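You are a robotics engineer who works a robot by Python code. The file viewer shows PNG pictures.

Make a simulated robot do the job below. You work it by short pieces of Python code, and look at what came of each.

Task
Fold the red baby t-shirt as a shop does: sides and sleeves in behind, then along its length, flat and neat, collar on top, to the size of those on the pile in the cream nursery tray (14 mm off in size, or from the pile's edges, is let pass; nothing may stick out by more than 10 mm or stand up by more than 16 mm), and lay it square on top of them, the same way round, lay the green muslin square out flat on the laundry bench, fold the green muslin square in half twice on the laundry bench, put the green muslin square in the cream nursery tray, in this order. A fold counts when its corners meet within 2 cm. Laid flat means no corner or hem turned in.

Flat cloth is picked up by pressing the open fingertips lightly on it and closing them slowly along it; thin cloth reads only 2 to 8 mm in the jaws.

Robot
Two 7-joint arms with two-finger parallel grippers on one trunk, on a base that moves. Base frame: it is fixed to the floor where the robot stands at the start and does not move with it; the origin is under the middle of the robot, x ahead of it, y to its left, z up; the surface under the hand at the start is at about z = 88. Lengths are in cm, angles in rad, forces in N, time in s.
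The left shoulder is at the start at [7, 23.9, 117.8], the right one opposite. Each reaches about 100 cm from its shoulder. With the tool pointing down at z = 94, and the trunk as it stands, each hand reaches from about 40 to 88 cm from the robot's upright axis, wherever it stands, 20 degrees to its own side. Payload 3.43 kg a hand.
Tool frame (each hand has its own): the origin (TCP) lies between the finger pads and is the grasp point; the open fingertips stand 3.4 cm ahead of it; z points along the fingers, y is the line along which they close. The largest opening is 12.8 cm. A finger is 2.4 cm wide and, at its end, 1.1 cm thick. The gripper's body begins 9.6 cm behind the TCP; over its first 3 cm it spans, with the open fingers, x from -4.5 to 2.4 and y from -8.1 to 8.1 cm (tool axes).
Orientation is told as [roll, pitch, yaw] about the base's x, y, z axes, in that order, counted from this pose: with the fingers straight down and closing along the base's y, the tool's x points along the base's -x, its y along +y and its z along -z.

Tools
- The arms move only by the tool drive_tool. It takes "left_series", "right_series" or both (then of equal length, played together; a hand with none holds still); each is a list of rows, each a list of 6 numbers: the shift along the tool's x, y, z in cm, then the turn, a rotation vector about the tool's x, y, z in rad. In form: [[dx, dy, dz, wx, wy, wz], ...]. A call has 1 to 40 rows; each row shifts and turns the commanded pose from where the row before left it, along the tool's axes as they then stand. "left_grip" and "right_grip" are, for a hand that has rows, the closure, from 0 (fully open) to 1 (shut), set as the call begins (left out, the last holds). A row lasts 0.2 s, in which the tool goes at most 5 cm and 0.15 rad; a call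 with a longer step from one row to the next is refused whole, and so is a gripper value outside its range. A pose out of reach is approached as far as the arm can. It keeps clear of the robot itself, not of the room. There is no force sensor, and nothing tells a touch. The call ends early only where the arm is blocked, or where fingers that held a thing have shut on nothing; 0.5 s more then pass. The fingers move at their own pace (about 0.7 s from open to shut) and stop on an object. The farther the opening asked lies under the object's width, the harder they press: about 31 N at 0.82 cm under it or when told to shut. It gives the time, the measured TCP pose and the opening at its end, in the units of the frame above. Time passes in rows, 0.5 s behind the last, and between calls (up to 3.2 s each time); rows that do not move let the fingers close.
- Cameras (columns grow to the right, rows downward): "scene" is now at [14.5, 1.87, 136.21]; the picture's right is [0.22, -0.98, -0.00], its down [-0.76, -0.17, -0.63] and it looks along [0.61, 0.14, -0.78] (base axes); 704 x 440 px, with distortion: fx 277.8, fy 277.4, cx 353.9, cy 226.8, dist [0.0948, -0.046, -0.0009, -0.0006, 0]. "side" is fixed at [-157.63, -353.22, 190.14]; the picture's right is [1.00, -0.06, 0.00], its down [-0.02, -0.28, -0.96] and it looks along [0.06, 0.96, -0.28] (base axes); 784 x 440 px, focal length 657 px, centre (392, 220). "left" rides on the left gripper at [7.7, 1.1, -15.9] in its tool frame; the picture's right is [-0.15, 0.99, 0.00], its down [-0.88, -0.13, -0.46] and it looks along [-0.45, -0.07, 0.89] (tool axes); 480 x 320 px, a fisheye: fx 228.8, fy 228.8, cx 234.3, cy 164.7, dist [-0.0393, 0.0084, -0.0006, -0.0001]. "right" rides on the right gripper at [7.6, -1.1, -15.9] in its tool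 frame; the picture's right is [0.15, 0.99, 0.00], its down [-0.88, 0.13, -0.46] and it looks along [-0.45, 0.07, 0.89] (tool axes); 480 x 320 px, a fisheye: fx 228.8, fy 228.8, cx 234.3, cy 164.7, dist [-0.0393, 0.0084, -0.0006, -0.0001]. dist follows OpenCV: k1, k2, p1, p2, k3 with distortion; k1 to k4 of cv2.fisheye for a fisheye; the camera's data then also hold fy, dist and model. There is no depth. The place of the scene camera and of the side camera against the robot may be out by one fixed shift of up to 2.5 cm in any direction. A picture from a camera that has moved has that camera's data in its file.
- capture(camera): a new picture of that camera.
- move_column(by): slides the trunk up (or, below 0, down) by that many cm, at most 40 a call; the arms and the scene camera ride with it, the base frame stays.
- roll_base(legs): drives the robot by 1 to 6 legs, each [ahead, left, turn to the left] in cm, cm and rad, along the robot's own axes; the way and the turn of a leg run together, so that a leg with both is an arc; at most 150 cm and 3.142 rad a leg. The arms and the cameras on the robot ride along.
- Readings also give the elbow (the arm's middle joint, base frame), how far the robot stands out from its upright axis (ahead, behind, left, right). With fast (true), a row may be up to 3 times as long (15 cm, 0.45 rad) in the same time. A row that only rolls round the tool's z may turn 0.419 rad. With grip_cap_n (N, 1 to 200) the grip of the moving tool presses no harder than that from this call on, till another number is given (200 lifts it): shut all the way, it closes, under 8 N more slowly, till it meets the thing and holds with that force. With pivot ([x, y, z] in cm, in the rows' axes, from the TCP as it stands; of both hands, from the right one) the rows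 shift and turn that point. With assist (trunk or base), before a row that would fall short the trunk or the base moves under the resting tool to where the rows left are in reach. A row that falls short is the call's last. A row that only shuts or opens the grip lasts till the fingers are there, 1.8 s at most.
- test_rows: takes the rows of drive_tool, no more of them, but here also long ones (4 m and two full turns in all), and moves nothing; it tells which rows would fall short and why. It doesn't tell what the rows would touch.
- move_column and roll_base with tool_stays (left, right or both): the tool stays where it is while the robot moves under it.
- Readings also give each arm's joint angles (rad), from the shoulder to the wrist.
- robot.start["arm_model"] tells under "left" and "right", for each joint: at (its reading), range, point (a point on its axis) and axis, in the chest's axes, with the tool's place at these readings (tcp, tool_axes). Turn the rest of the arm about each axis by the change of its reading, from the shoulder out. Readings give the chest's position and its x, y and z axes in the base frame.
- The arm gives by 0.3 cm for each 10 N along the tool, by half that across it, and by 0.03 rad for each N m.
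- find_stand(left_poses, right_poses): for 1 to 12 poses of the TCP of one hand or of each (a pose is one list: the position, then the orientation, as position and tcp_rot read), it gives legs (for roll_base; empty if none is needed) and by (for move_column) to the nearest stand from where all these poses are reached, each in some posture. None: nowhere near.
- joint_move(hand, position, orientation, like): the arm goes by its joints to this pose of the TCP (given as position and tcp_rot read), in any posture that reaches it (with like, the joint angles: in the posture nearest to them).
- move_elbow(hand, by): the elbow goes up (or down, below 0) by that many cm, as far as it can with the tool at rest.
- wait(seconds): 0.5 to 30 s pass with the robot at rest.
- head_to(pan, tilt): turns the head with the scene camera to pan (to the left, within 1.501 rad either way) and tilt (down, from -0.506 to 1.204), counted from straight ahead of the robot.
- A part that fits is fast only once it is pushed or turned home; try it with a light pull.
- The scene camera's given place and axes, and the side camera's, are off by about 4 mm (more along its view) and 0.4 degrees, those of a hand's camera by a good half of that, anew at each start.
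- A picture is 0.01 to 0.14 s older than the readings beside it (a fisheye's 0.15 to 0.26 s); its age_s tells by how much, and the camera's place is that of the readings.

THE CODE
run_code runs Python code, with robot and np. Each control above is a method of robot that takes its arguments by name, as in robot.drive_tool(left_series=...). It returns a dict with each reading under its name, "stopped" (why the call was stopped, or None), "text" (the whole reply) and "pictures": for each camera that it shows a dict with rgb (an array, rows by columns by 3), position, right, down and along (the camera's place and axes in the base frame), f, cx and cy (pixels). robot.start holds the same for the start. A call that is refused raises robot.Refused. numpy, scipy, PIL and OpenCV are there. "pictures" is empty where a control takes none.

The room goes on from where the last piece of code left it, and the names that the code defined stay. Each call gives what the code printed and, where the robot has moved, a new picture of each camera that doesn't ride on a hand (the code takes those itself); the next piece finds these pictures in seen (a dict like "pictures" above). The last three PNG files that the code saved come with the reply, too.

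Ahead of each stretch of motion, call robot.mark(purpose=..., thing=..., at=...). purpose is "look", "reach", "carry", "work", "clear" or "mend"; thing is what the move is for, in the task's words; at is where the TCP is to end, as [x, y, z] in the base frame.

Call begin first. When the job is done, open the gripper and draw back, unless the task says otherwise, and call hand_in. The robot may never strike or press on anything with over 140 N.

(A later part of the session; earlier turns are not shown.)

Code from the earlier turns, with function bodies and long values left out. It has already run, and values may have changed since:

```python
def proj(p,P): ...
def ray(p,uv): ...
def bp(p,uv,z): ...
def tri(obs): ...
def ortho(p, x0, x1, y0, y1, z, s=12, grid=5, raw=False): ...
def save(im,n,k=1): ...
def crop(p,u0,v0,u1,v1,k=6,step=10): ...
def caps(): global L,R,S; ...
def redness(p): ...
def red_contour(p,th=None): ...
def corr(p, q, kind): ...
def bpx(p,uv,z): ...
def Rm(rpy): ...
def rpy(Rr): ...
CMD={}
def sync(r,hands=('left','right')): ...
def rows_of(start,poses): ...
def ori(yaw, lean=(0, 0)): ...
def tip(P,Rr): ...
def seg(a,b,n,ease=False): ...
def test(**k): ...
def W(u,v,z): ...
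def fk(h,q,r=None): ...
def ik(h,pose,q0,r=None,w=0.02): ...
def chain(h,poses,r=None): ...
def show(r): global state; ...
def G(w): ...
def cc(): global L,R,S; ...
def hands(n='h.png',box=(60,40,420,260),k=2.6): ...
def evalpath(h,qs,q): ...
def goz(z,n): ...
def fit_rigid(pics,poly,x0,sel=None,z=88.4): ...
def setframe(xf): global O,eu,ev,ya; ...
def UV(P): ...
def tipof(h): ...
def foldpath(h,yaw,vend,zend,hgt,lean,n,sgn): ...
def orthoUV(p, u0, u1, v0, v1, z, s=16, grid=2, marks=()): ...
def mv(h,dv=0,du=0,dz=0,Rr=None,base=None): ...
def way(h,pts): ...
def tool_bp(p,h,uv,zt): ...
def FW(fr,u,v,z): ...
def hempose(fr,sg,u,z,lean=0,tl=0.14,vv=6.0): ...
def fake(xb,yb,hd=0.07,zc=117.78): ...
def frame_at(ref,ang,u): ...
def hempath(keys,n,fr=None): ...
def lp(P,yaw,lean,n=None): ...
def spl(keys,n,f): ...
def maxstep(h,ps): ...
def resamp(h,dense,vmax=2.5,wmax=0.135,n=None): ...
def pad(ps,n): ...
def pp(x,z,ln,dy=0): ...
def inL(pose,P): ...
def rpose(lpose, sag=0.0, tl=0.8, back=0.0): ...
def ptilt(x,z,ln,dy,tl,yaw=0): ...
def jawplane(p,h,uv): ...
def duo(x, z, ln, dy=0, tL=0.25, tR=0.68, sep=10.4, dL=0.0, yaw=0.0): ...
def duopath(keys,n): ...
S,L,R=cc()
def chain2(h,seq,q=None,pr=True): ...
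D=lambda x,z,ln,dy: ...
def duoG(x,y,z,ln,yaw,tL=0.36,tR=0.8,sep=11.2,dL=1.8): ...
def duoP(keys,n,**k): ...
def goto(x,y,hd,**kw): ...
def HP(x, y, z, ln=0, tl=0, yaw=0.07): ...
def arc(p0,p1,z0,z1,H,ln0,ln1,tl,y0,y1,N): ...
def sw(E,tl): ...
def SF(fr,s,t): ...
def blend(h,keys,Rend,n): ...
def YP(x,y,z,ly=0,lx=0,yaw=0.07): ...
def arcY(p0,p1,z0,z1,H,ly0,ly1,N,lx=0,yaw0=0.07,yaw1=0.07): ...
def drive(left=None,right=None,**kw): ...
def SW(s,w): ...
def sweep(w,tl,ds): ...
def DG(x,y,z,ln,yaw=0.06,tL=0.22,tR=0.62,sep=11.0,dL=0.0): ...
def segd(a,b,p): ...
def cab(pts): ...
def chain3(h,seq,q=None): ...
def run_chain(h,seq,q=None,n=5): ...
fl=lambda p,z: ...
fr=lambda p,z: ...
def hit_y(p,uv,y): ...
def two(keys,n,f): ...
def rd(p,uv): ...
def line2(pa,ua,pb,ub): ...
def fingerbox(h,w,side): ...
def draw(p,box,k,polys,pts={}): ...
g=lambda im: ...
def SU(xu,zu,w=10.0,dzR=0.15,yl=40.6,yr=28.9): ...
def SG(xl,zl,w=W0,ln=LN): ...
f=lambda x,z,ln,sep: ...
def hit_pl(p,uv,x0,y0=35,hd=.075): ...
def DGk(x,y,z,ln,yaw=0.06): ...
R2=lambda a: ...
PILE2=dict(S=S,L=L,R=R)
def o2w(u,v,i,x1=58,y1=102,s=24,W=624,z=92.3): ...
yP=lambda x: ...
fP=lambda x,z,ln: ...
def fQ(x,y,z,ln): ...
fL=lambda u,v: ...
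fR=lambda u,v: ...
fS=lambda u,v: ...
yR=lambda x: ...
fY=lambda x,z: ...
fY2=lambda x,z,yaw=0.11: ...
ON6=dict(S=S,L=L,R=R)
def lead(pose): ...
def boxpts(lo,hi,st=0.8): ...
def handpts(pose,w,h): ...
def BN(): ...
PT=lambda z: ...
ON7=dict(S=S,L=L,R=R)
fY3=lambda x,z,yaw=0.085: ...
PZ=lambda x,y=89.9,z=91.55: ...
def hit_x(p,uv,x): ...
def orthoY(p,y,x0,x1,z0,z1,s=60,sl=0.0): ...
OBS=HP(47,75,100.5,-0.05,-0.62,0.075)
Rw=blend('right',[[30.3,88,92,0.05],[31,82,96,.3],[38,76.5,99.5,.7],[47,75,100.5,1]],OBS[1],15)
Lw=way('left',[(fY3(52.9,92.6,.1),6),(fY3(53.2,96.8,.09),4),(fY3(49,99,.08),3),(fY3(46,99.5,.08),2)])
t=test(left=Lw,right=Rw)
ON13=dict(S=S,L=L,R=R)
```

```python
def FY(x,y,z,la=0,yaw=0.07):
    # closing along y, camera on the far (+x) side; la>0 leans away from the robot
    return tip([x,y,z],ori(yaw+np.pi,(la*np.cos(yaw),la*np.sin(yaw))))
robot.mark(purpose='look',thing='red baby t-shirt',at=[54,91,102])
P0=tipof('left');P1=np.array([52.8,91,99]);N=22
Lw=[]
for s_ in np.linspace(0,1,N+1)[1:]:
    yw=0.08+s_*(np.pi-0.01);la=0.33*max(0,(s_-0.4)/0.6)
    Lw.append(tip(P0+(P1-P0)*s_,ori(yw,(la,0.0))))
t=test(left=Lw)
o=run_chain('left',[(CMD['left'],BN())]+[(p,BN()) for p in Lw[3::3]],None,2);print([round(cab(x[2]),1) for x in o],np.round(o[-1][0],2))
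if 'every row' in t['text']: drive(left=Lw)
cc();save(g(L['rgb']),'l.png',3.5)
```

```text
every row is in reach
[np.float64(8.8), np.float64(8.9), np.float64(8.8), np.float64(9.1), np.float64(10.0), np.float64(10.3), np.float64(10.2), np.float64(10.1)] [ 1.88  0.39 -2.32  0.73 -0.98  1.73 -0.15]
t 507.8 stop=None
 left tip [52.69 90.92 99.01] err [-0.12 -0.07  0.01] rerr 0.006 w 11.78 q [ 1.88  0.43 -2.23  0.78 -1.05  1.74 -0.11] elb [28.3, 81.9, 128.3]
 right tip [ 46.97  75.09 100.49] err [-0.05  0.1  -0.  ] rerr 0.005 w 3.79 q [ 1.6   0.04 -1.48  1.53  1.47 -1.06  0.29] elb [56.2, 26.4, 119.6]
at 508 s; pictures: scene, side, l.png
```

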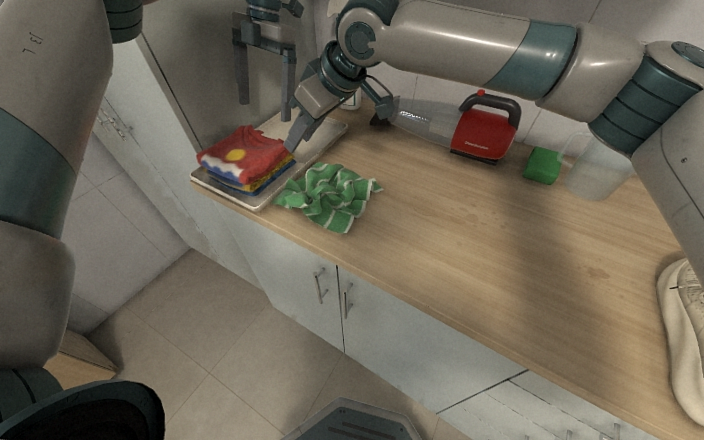

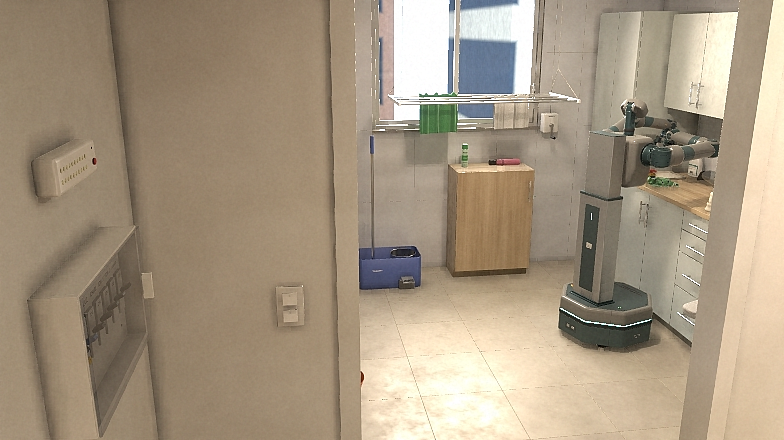

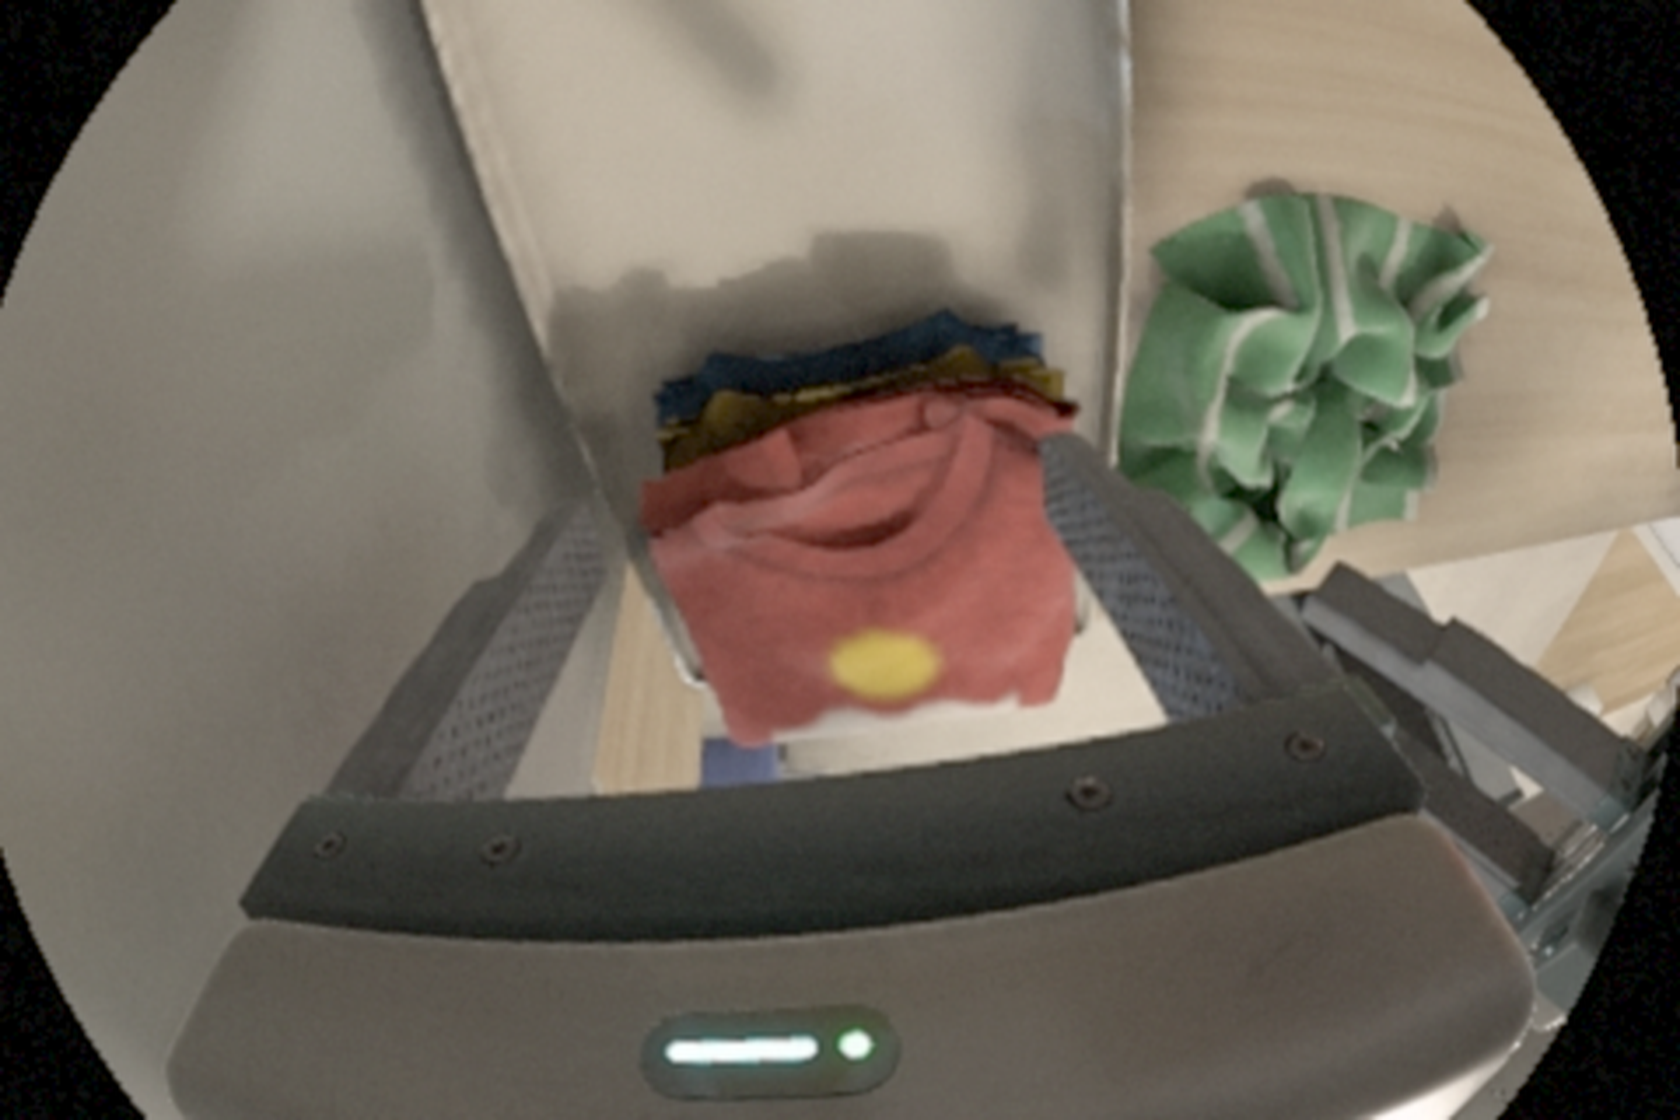

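```python
ON14=dict(S=S,L=L,R=R)
save(g(crop(L,170,80,320,180,11)),'l.png');print(L['position'])
fL=lambda u,v:(u/3.5-.5,v/3.5-.5);L13=ON13['L']
for nm,ob in dict(collarL=[(L13,(283.5,163.5)),(L,fL(712,505))],flapL=[(L13,(261,166.5)),(L,fL(788,430))],shL=[(L13,(299,150.5)),(L,fL(650,540))]).items():
    P,e_=tri(ob);print(nm,np.round(P,2),np.round(np.array(e_),1).tolist())
for nm,uv in dict(hemL=(643,480),hemR=(1078,408),yelL=(662,440),yeltipL=(722,392),yeltipR=(960,350),yelR=(1062,368),bluetipL=(712,352),bluetipR=(945,310),blueL=(662,385),blueR=(1040,335)).items():
    print(nm,[np.round(bp(L,fL(*uv),z),1) for z in ((92.3,93,93.6) if 'hem' in nm else (90.7,91.3) if 'yel' in nm else (88.8,89.3))])
```

```text
[ 66.208  90.3   114.846]
collarL [50.12 94.32 95.63] [[0.1, -0.0], [0.1, -0.1]]
flapL [51.39 91.84 93.68] [[-0.2, -0.0], [-0.3, 0.0]]
shL [48.71 96.43 95.42] [[2.3, 0.2], [2.2, -0.6]]
hemL [array([[48.8, 97.4, 92.3]]), array([[49.3, 97.2, 93. ]]), array([[49.8, 97. , 93.6]])]
hemR [array([[50.8, 81.7, 92.3]]), array([[51.2, 82. , 93. ]]), array([[51.6, 82.2, 93.6]])]
yelL [array([[49.4, 96.8, 90.7]]), array([[49.8, 96.6, 91.3]])]
yeltipL [array([[51.2, 94.2, 90.7]]), array([[51.6, 94.1, 91.3]])]
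yeltipR [array([[52.3, 85.8, 90.7]]), array([[52.6, 85.9, 91.3]])]
yelR [array([[51.4, 81.9, 90.7]]), array([[51.8, 82.2, 91.3]])]
bluetipL [array([[51.8, 94.6, 88.8]]), array([[52.1, 94.6, 89.3]])]
bluetipR [array([[53. , 86. , 88.8]]), array([[53.2, 86.1, 89.3]])]
blueL [array([[50.6, 96.8, 88.8]]), array([[50.9, 96.6, 89.3]])]
blueR [array([[51.8, 82.3, 88.8]]), array([[52.1, 82.5, 89.3]])]
at 508 s; pictures: l.png
```

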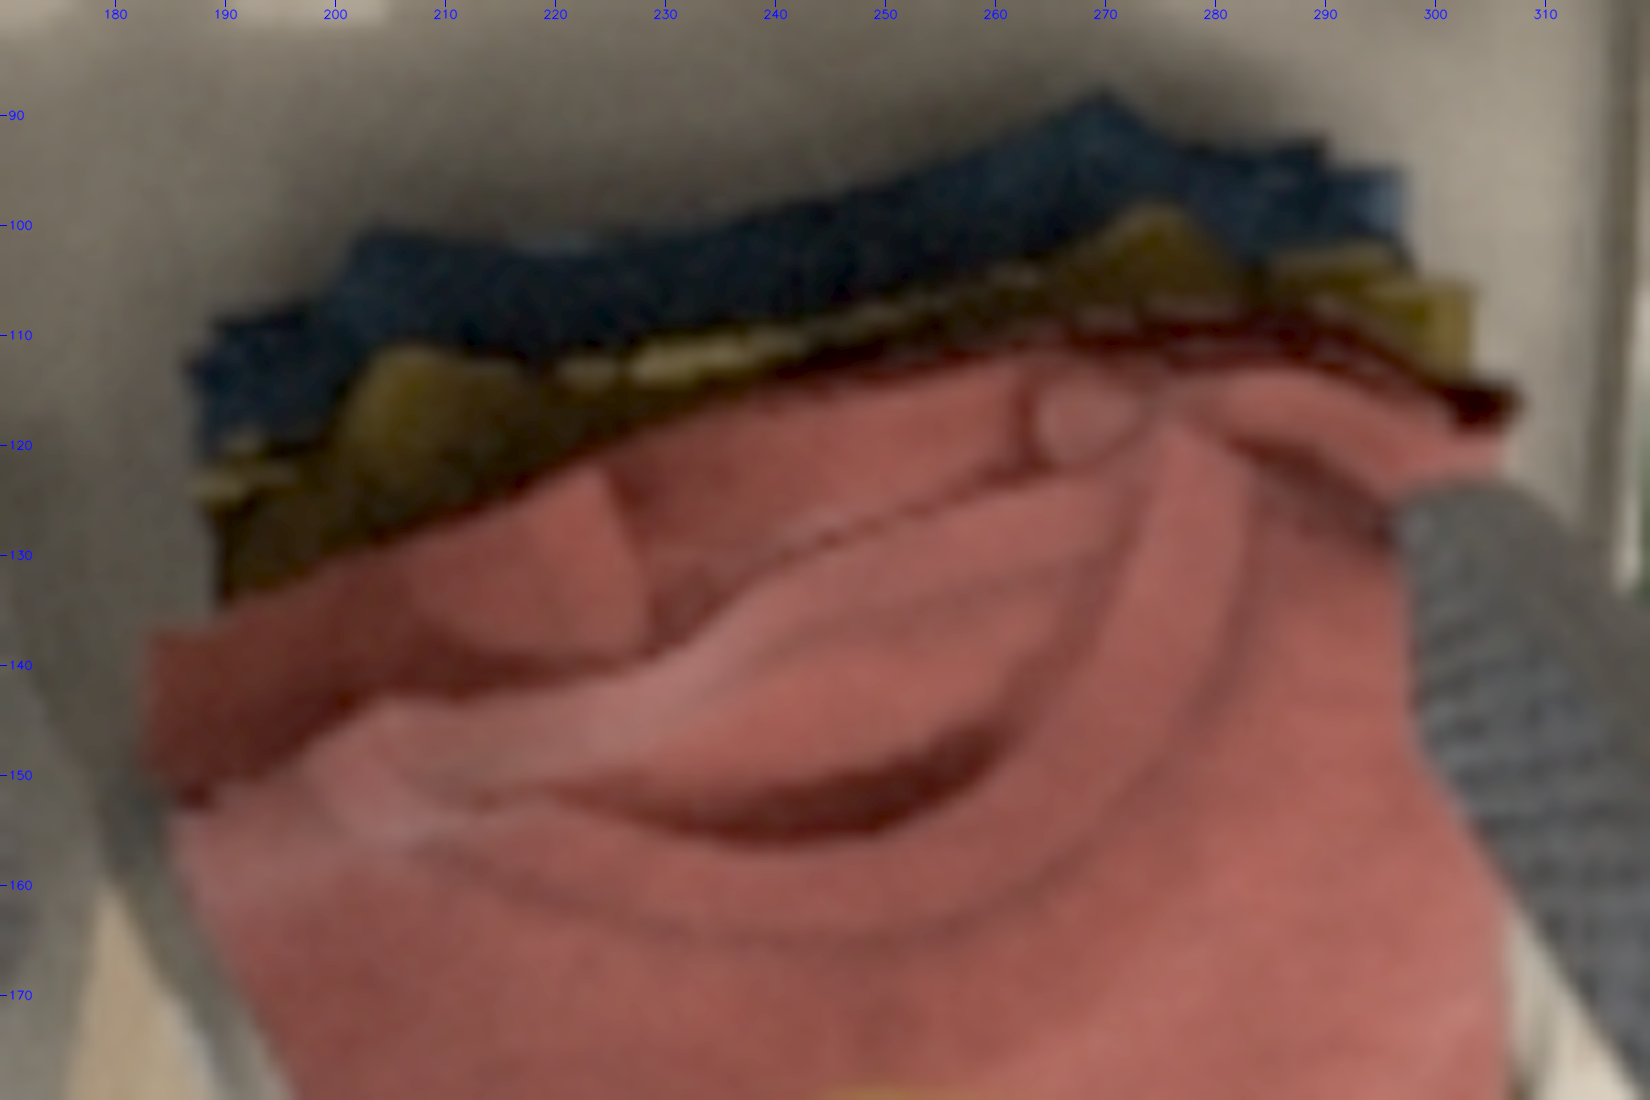

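```python
for uv in [(64,127),(90,137),(116,147)]: print(np.round(bp(ON7['R'],uv,88),1))
for uv in [(54,169),(100,165)]: print(np.round(bp(ON6['R'],uv,88),1))
save(np.hstack([ortho(L,30,75,88,112,88,20,2),ortho(PILE2['L'],30,75,88,112,88,20,2),ortho(ON13['L'],30,75,88,112,88,20,2)]),'o.png',1.2)
na=np.cross(rd(L,(171,226)),rd(L,(175,165)));
print([np.round(hit_x(ON13['L'],uv,38.5),1) for uv in [(313,52),(320,53)]])
```

```text
[[ 89.2 103.8  88. ]]
[[ 81.3 103.2  88. ]]
[[ 75.  102.8  88. ]]
[[ 86.6 102.6  88. ]]
[[ 73.6 102.2  88. ]]
[array([ 38.5,  80.4, 143.9]), array([ 38.5,  78.4, 147. ])]
at 508 s; pictures: o.png
```

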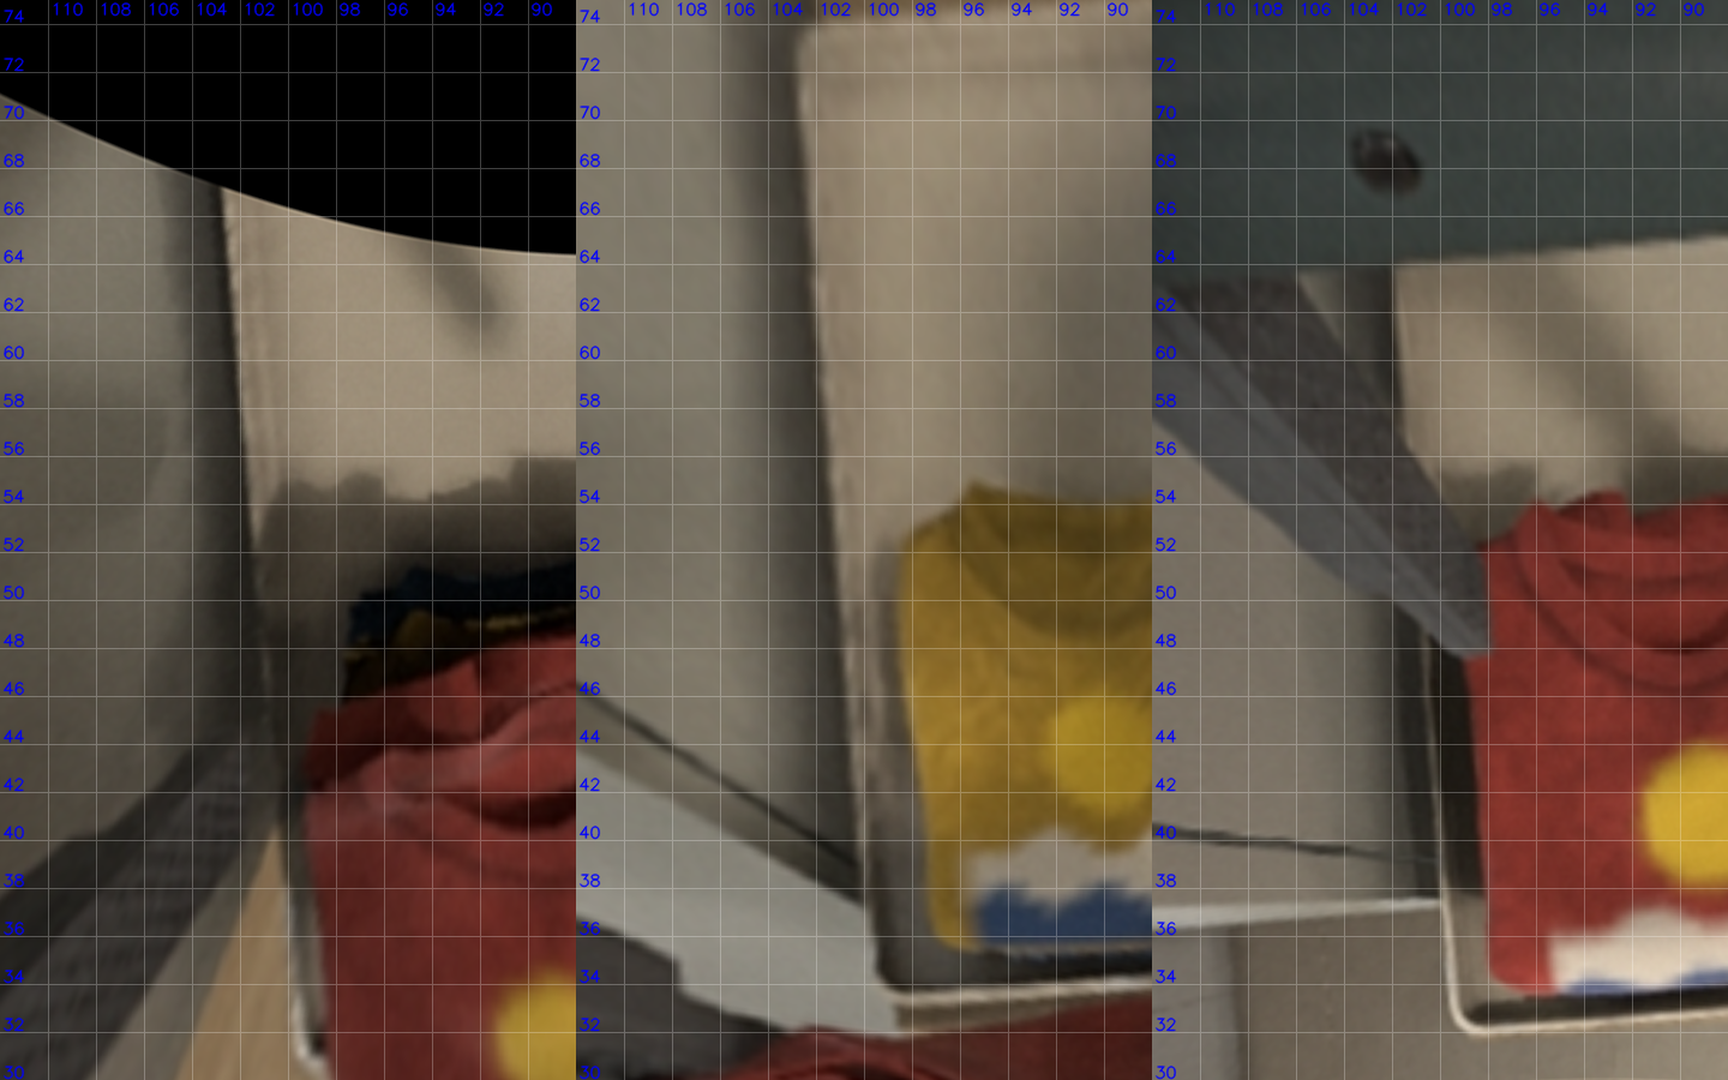

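```python
psi=0.5;Wp=12.5
Rk=ori(psi+np.pi,(0.08*np.sin(psi),-0.08*np.cos(psi)))
cy=Rk[:,1]*np.sign(Rk[1,1]);cx=Rk[:,0]*np.sign(Rk[0,0])
def EP(x,y,z): return tip(np.array([x,y,z])-Wp/2*cy+1.2*cx,Rk)   # rear edge of the +y pad
for P in [EP(48.2,97.85,92.5),EP(48.3,96.7,92.5),EP(50.9,97.7,92.7)]:
    hp=handpts(P,Wp,'left');w_=hp[:,1]-(101.0+0.07*(hp[:,0]-49));lo=hp[(hp[:,2]<94.5)&(hp[:,1]<90)]
    print('wall gap %.1f'%-w_.max(),'other finger xmin %.1f zmin %.1f'%(lo[:,0].min(),lo[:,2].min()))
robot.mark(purpose='mend',thing='red baby t-shirt',at=[54,91,95.5])
Lw=way('left',[(EP(48.2,97.85,97.3),6),(EP(48.2,97.85,92.5),5),(EP(48.3,96.7,92.5),4),(EP(50.3,96.65,92.6),7)])
t=test(left=Lw)
if 'every row' in t['text']: drive(left=Lw,lw=Wp)
cc();save(g(crop(L,110,60,330,220,7)),'l.png');save(g(crop(S,180,110,310,220,7)),'s.png')
```

```text
wall gap 0.5 other finger xmin 54.2 zmin 91.4
wall gap 1.7 other finger xmin 54.3 zmin 91.4
wall gap 0.9 other finger xmin 56.9 zmin 91.6
every row is in reach
t 512.6 stop=None
 left tip [54.24 91.67 92.17] err [-0.11 -0.09  0.07] rerr 0.004 w 12.48 q [ 1.87  0.64 -2.13  1.19 -1.27  1.35  0.56] elb [21.8, 87.7, 126.9]
 right tip [ 47.    75.08 100.48] err [-0.02  0.09 -0.01] rerr 0.005 w 3.79 q [ 1.6   0.04 -1.48  1.53  1.47 -1.06  0.29] elb [56.2, 26.4, 119.6]
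at 513 s; pictures: scene, side, l.png, s.png
```

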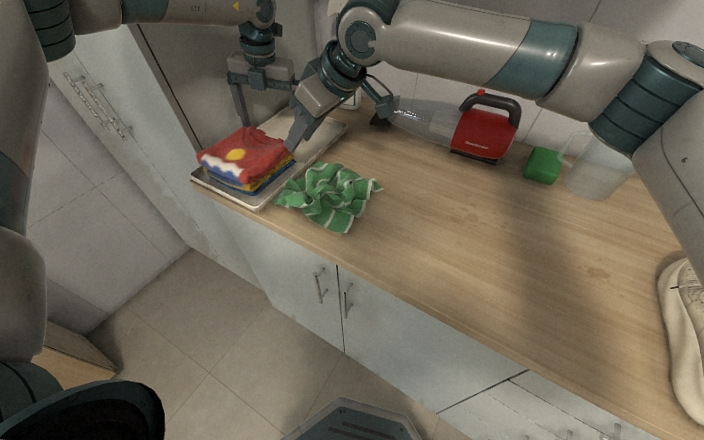

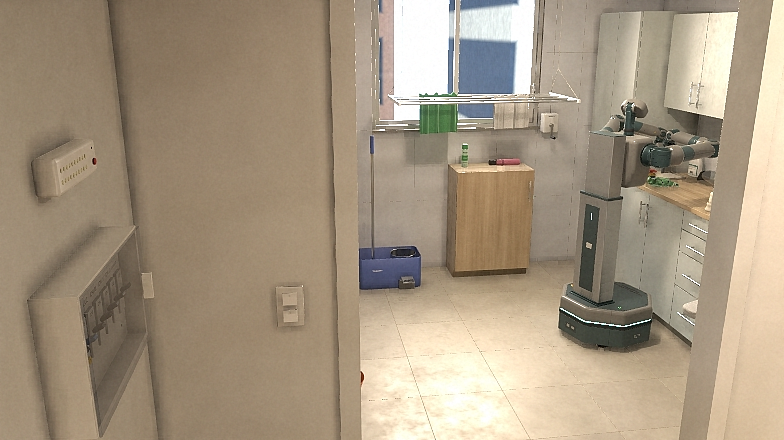

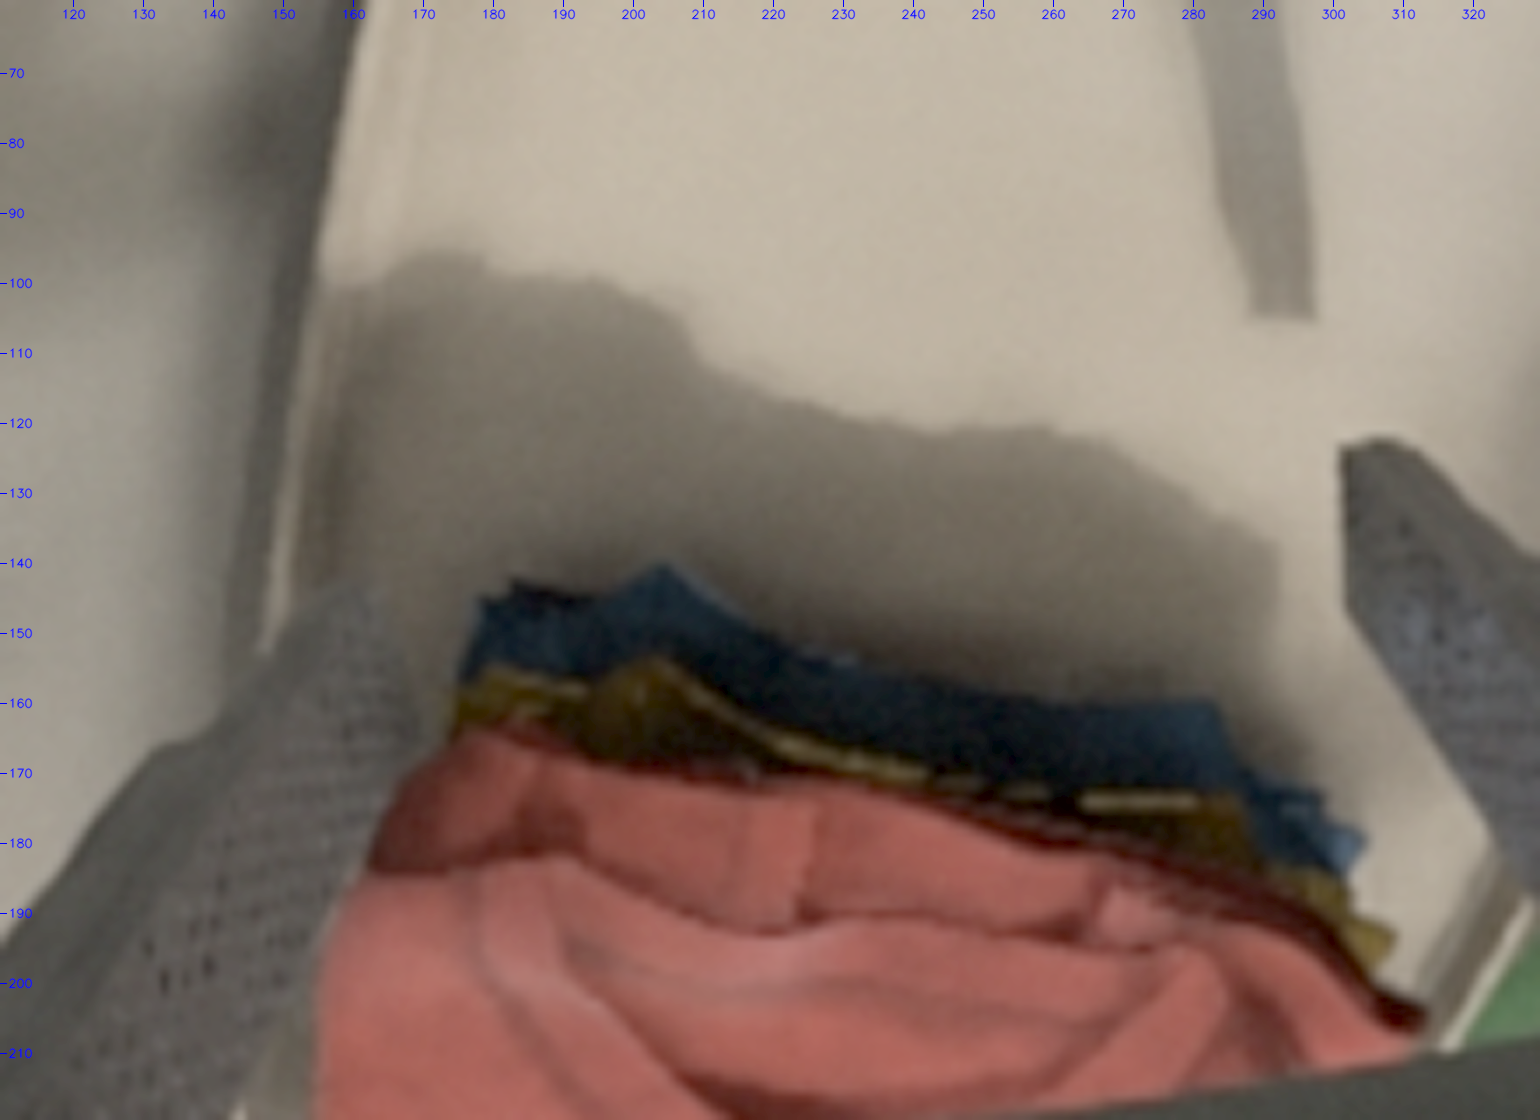

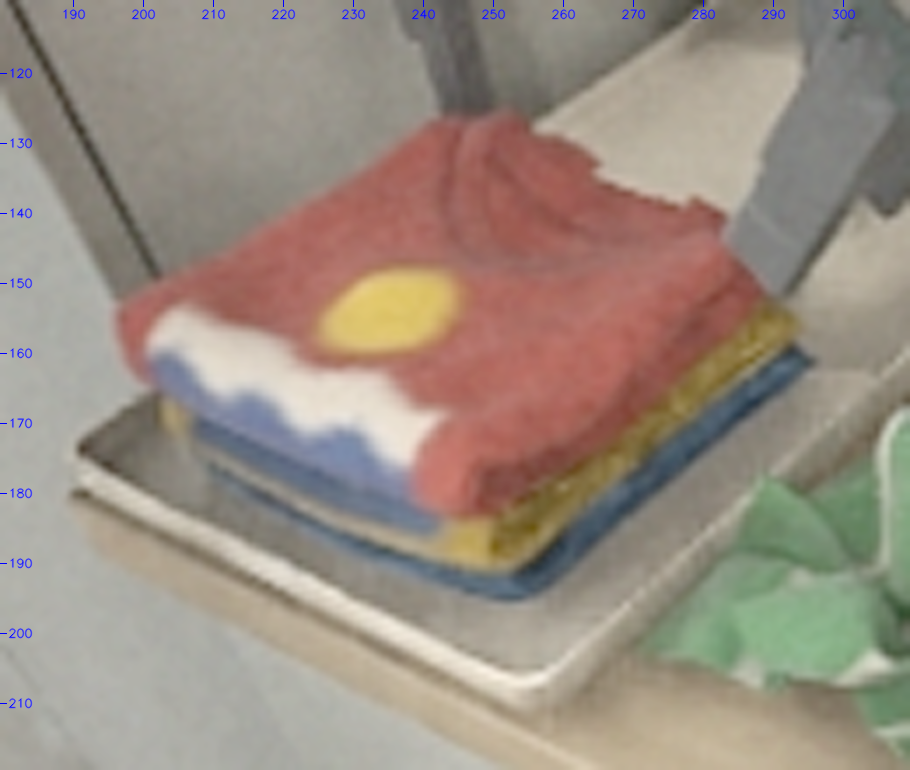

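```python
ON15=dict(S=S,L=L,R=R);print(L['position'])
for nm,ob in dict(collarL=[(L,(188,182)),(S,(251,125.5))],shL=[(L,(160,186)),(S,(242,126.5))],flapL=[(L,(226,171.5)),(S,(265.5,133))]).items():
    P,e_=tri(ob);print(nm,np.round(P,2),np.round(np.array(e_),1).tolist())
for nm,uv in dict(hemL=(176,164.5),a=(167,172),b=(162,181),c=(186,166)).items(): print(nm,[np.round(bp(L,uv,z),1) for z in (92.4,93.2,94)])
save(g(crop(L,145,135,245,215,14)),'l.png')
save(g(np.hstack([crop(p,180,150,290,220,7) for p in (ON14['S'],S)])),'s.png')
```

```text
[ 62.211  92.921 111.366]
collarL [50.38 94.31 94.8 ] [[-0.5, 0.2], [0.2, 0.1]]
shL [48.93 96.54 94.57] [[2.6, -1.3], [-1.1, -0.6]]
flapL [51.81 91.36 93.15] [[-0.0, 0.0], [0.0, -0.0]]
hemL [array([[50.2, 96.1, 92.4]]), array([[50.7, 96. , 93.2]]), array([[51.2, 95.9, 94. ]])]
a [array([[49. , 96.8, 92.4]]), array([[49.5, 96.7, 93.2]]), array([[50.1, 96.5, 94. ]])]
b [array([[47.6, 97.2, 92.4]]), array([[48.3, 97. , 93.2]]), array([[48.9, 96.8, 94. ]])]
c [array([[50.4, 95.1, 92.4]]), array([[50.9, 95. , 93.2]]), array([[51.4, 94.9, 94. ]])]
at 513 s; pictures: l.png, s.png
```

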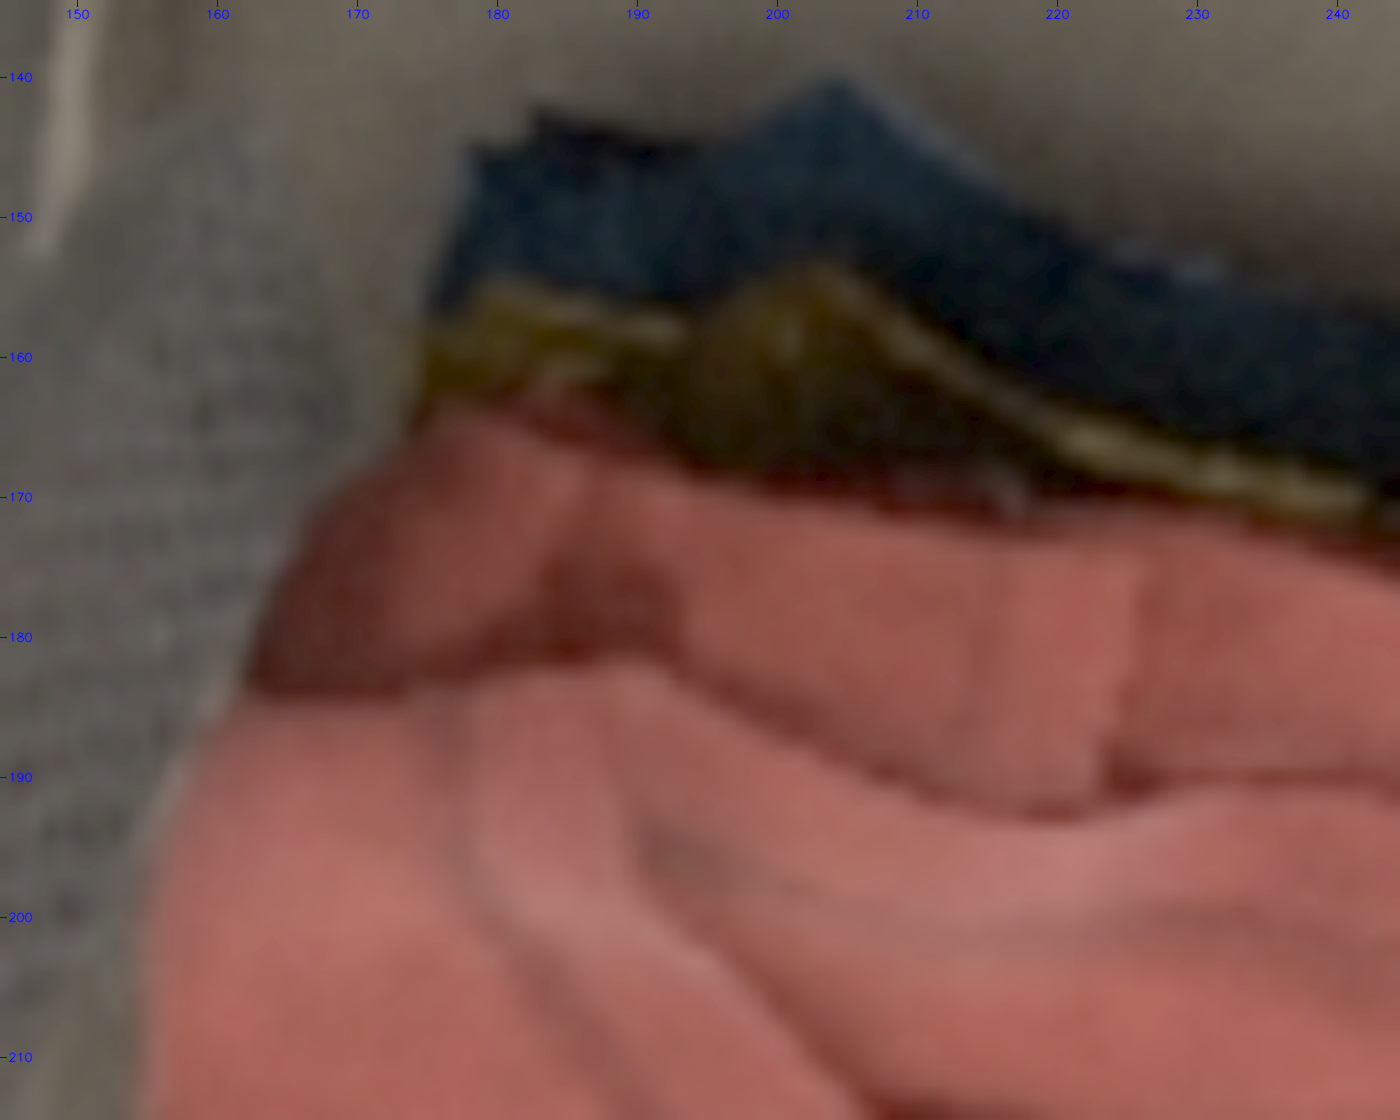

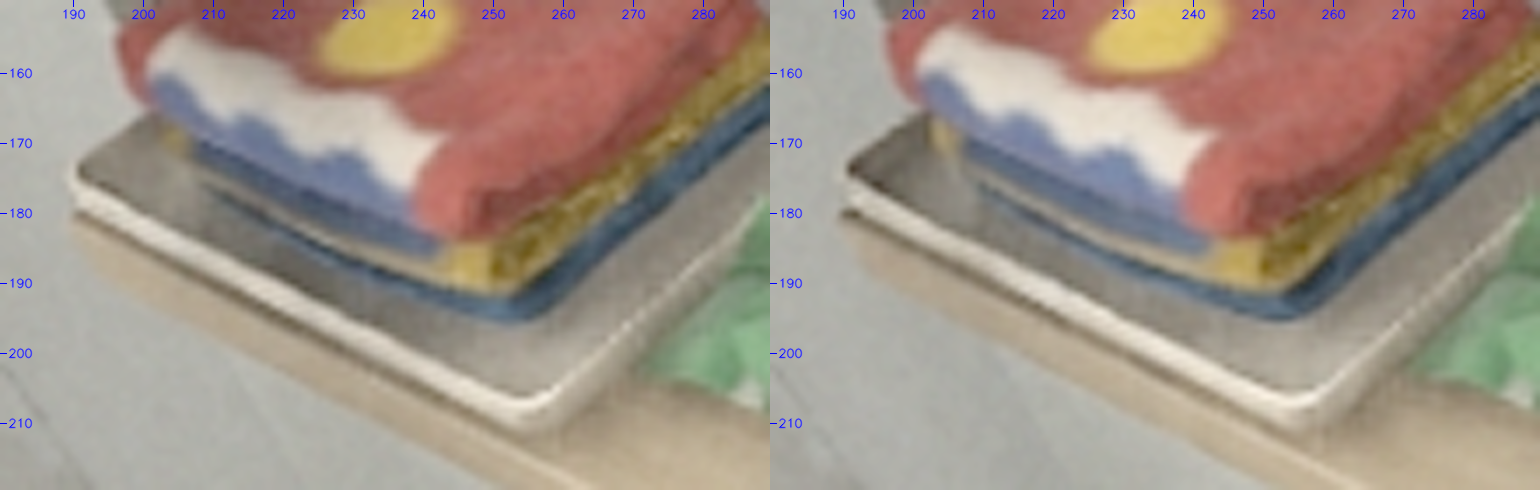

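```python
robot.mark(purpose='work',thing='red baby t-shirt',at=[46,89.7,97])
yQ=lambda x:89.5+0.1*(x-45)
fF=lambda x,z:FY(x,yQ(x),z,0,0.11)
drive(left=way('left',[(EP(51.3,96.9,92.8),2),(EP(51.3,96.7,97.6),3)]),quiet=True)
Lw=way('left',[(fF(46.5,97.8),5),(fF(44.5,96.3),2),(fF(44.5,93.65),5),(fF(45.9,93.6),7),(fF(45.9,93.6),1),(fF(45.9,96.8),4),(fF(47.5,97.8),2)])
t=test(left=Lw)
if 'every row' in t['text']: drive(left=Lw,lw=9.8)
cc();ON16=dict(S=S,L=L,R=R);print(L['position'])
save(np.hstack([ortho(L,30,56,76,102,93.5,32,2),ortho(L,30,56,76,102,91,32,2)]),'l.png');save(g(crop(S,180,110,310,220,7)),'s.png');save(np.vstack([orthoY(p,81.4,31,55,87.5,96.5,50) for p in (ON13['R'],R)]),'r.png')
```

```text
every row is in reach
t 519.8 stop=None
 left tip [47.39 89.66 97.79] err [-0.11 -0.08 -0.01] rerr 0.006 w 9.78 q [ 2.    0.84 -2.09  1.48 -1.27  1.41  0.27] elb [13.4, 91.3, 129.4]
 right tip [ 47.02  75.07 100.47] err [ 0.01  0.08 -0.02] rerr 0.004 w 3.79 q [ 1.6   0.04 -1.48  1.53  1.48 -1.06  0.28] elb [56.2, 26.3, 119.5]
[ 55.106  89.332 117.132]
at 520 s; pictures: scene, side, l.png, s.png, r.png
```

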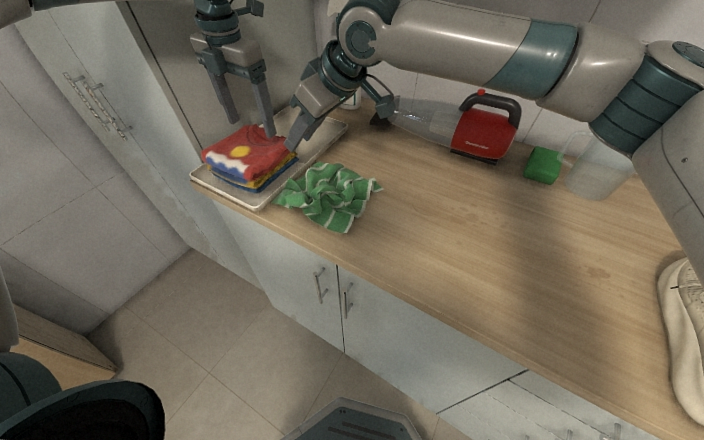

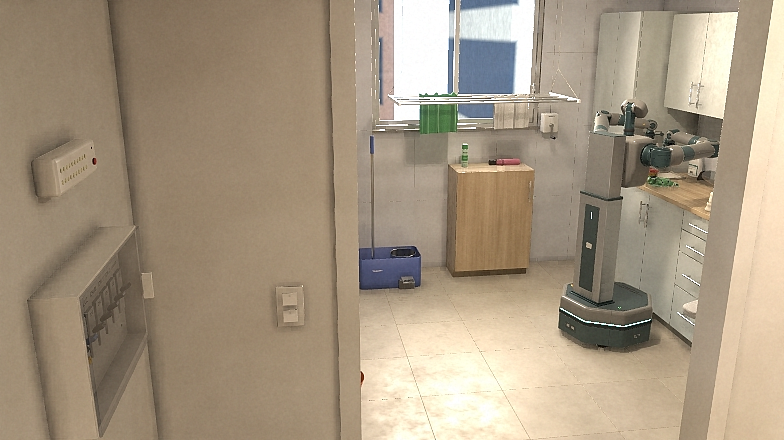

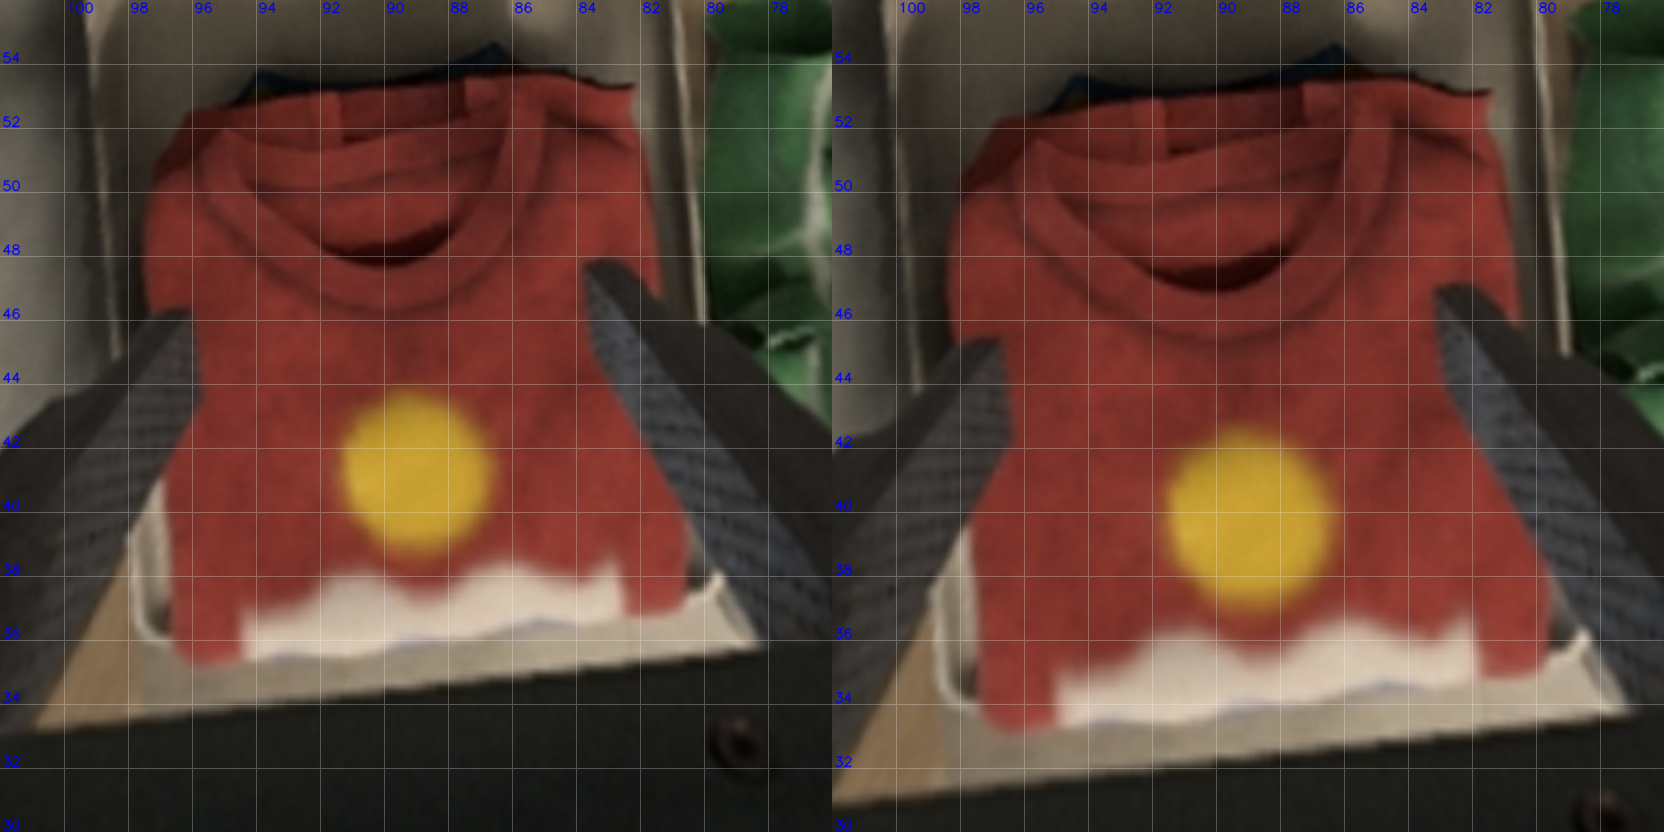

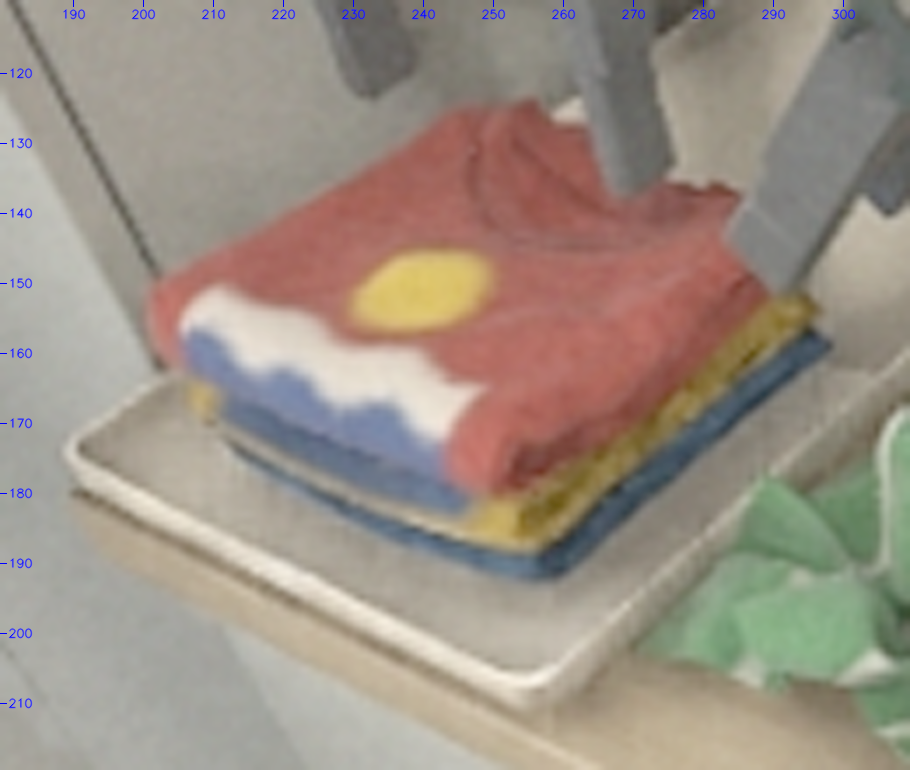

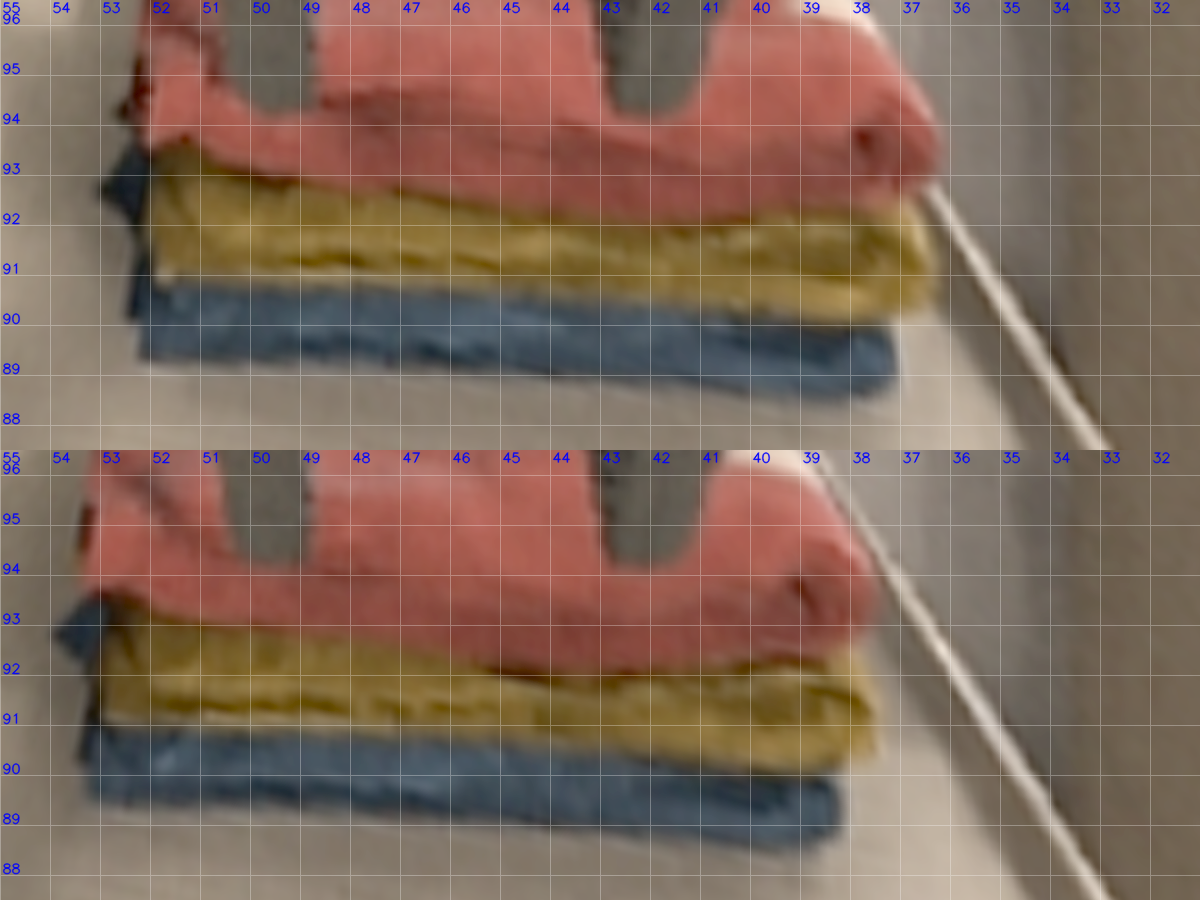

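```python
yQ=lambda x:89.45+0.1*(x-45)
Lw=way('left',[(fF(44.3,96.5),3),(fF(44.0,94.6),3),(fF(44.3,93.95),2),(fF(45.6,93.92),7),(fF(45.6,93.92),1)])
drive(left=Lw,lw=8.0)
cc();ON17=dict(S=S,L=L,R=R);print(L['position'])
save(np.hstack([ortho(p,36,58,76,102,93.5,32,2) for p in (ON16['L'],L)]),'l.png');save(g(crop(S,180,110,310,220,7)),'s.png');save(np.vstack([orthoY(p,81.4,31,56,87.5,96.5,50) for p in (ON16['R'],R)]),'r.png')
```

```text
t 523.3 stop=None
 left tip [45.52 89.43 93.94] err [-0.08 -0.07  0.02] rerr 0.005 w 7.98 q [ 1.97  0.88 -2.12  1.57 -1.31  1.35  0.3 ] elb [12.1, 92.2, 127.9]
 right tip [ 46.98  75.08 100.49] err [-0.04  0.09 -0.  ] rerr 0.005 w 3.79 q [ 1.6   0.04 -1.48  1.53  1.47 -1.05  0.28] elb [56.2, 26.3, 119.6]
[ 53.246  89.142 113.272]
at 523 s; pictures: scene, side, l.png, s.png, r.png
```

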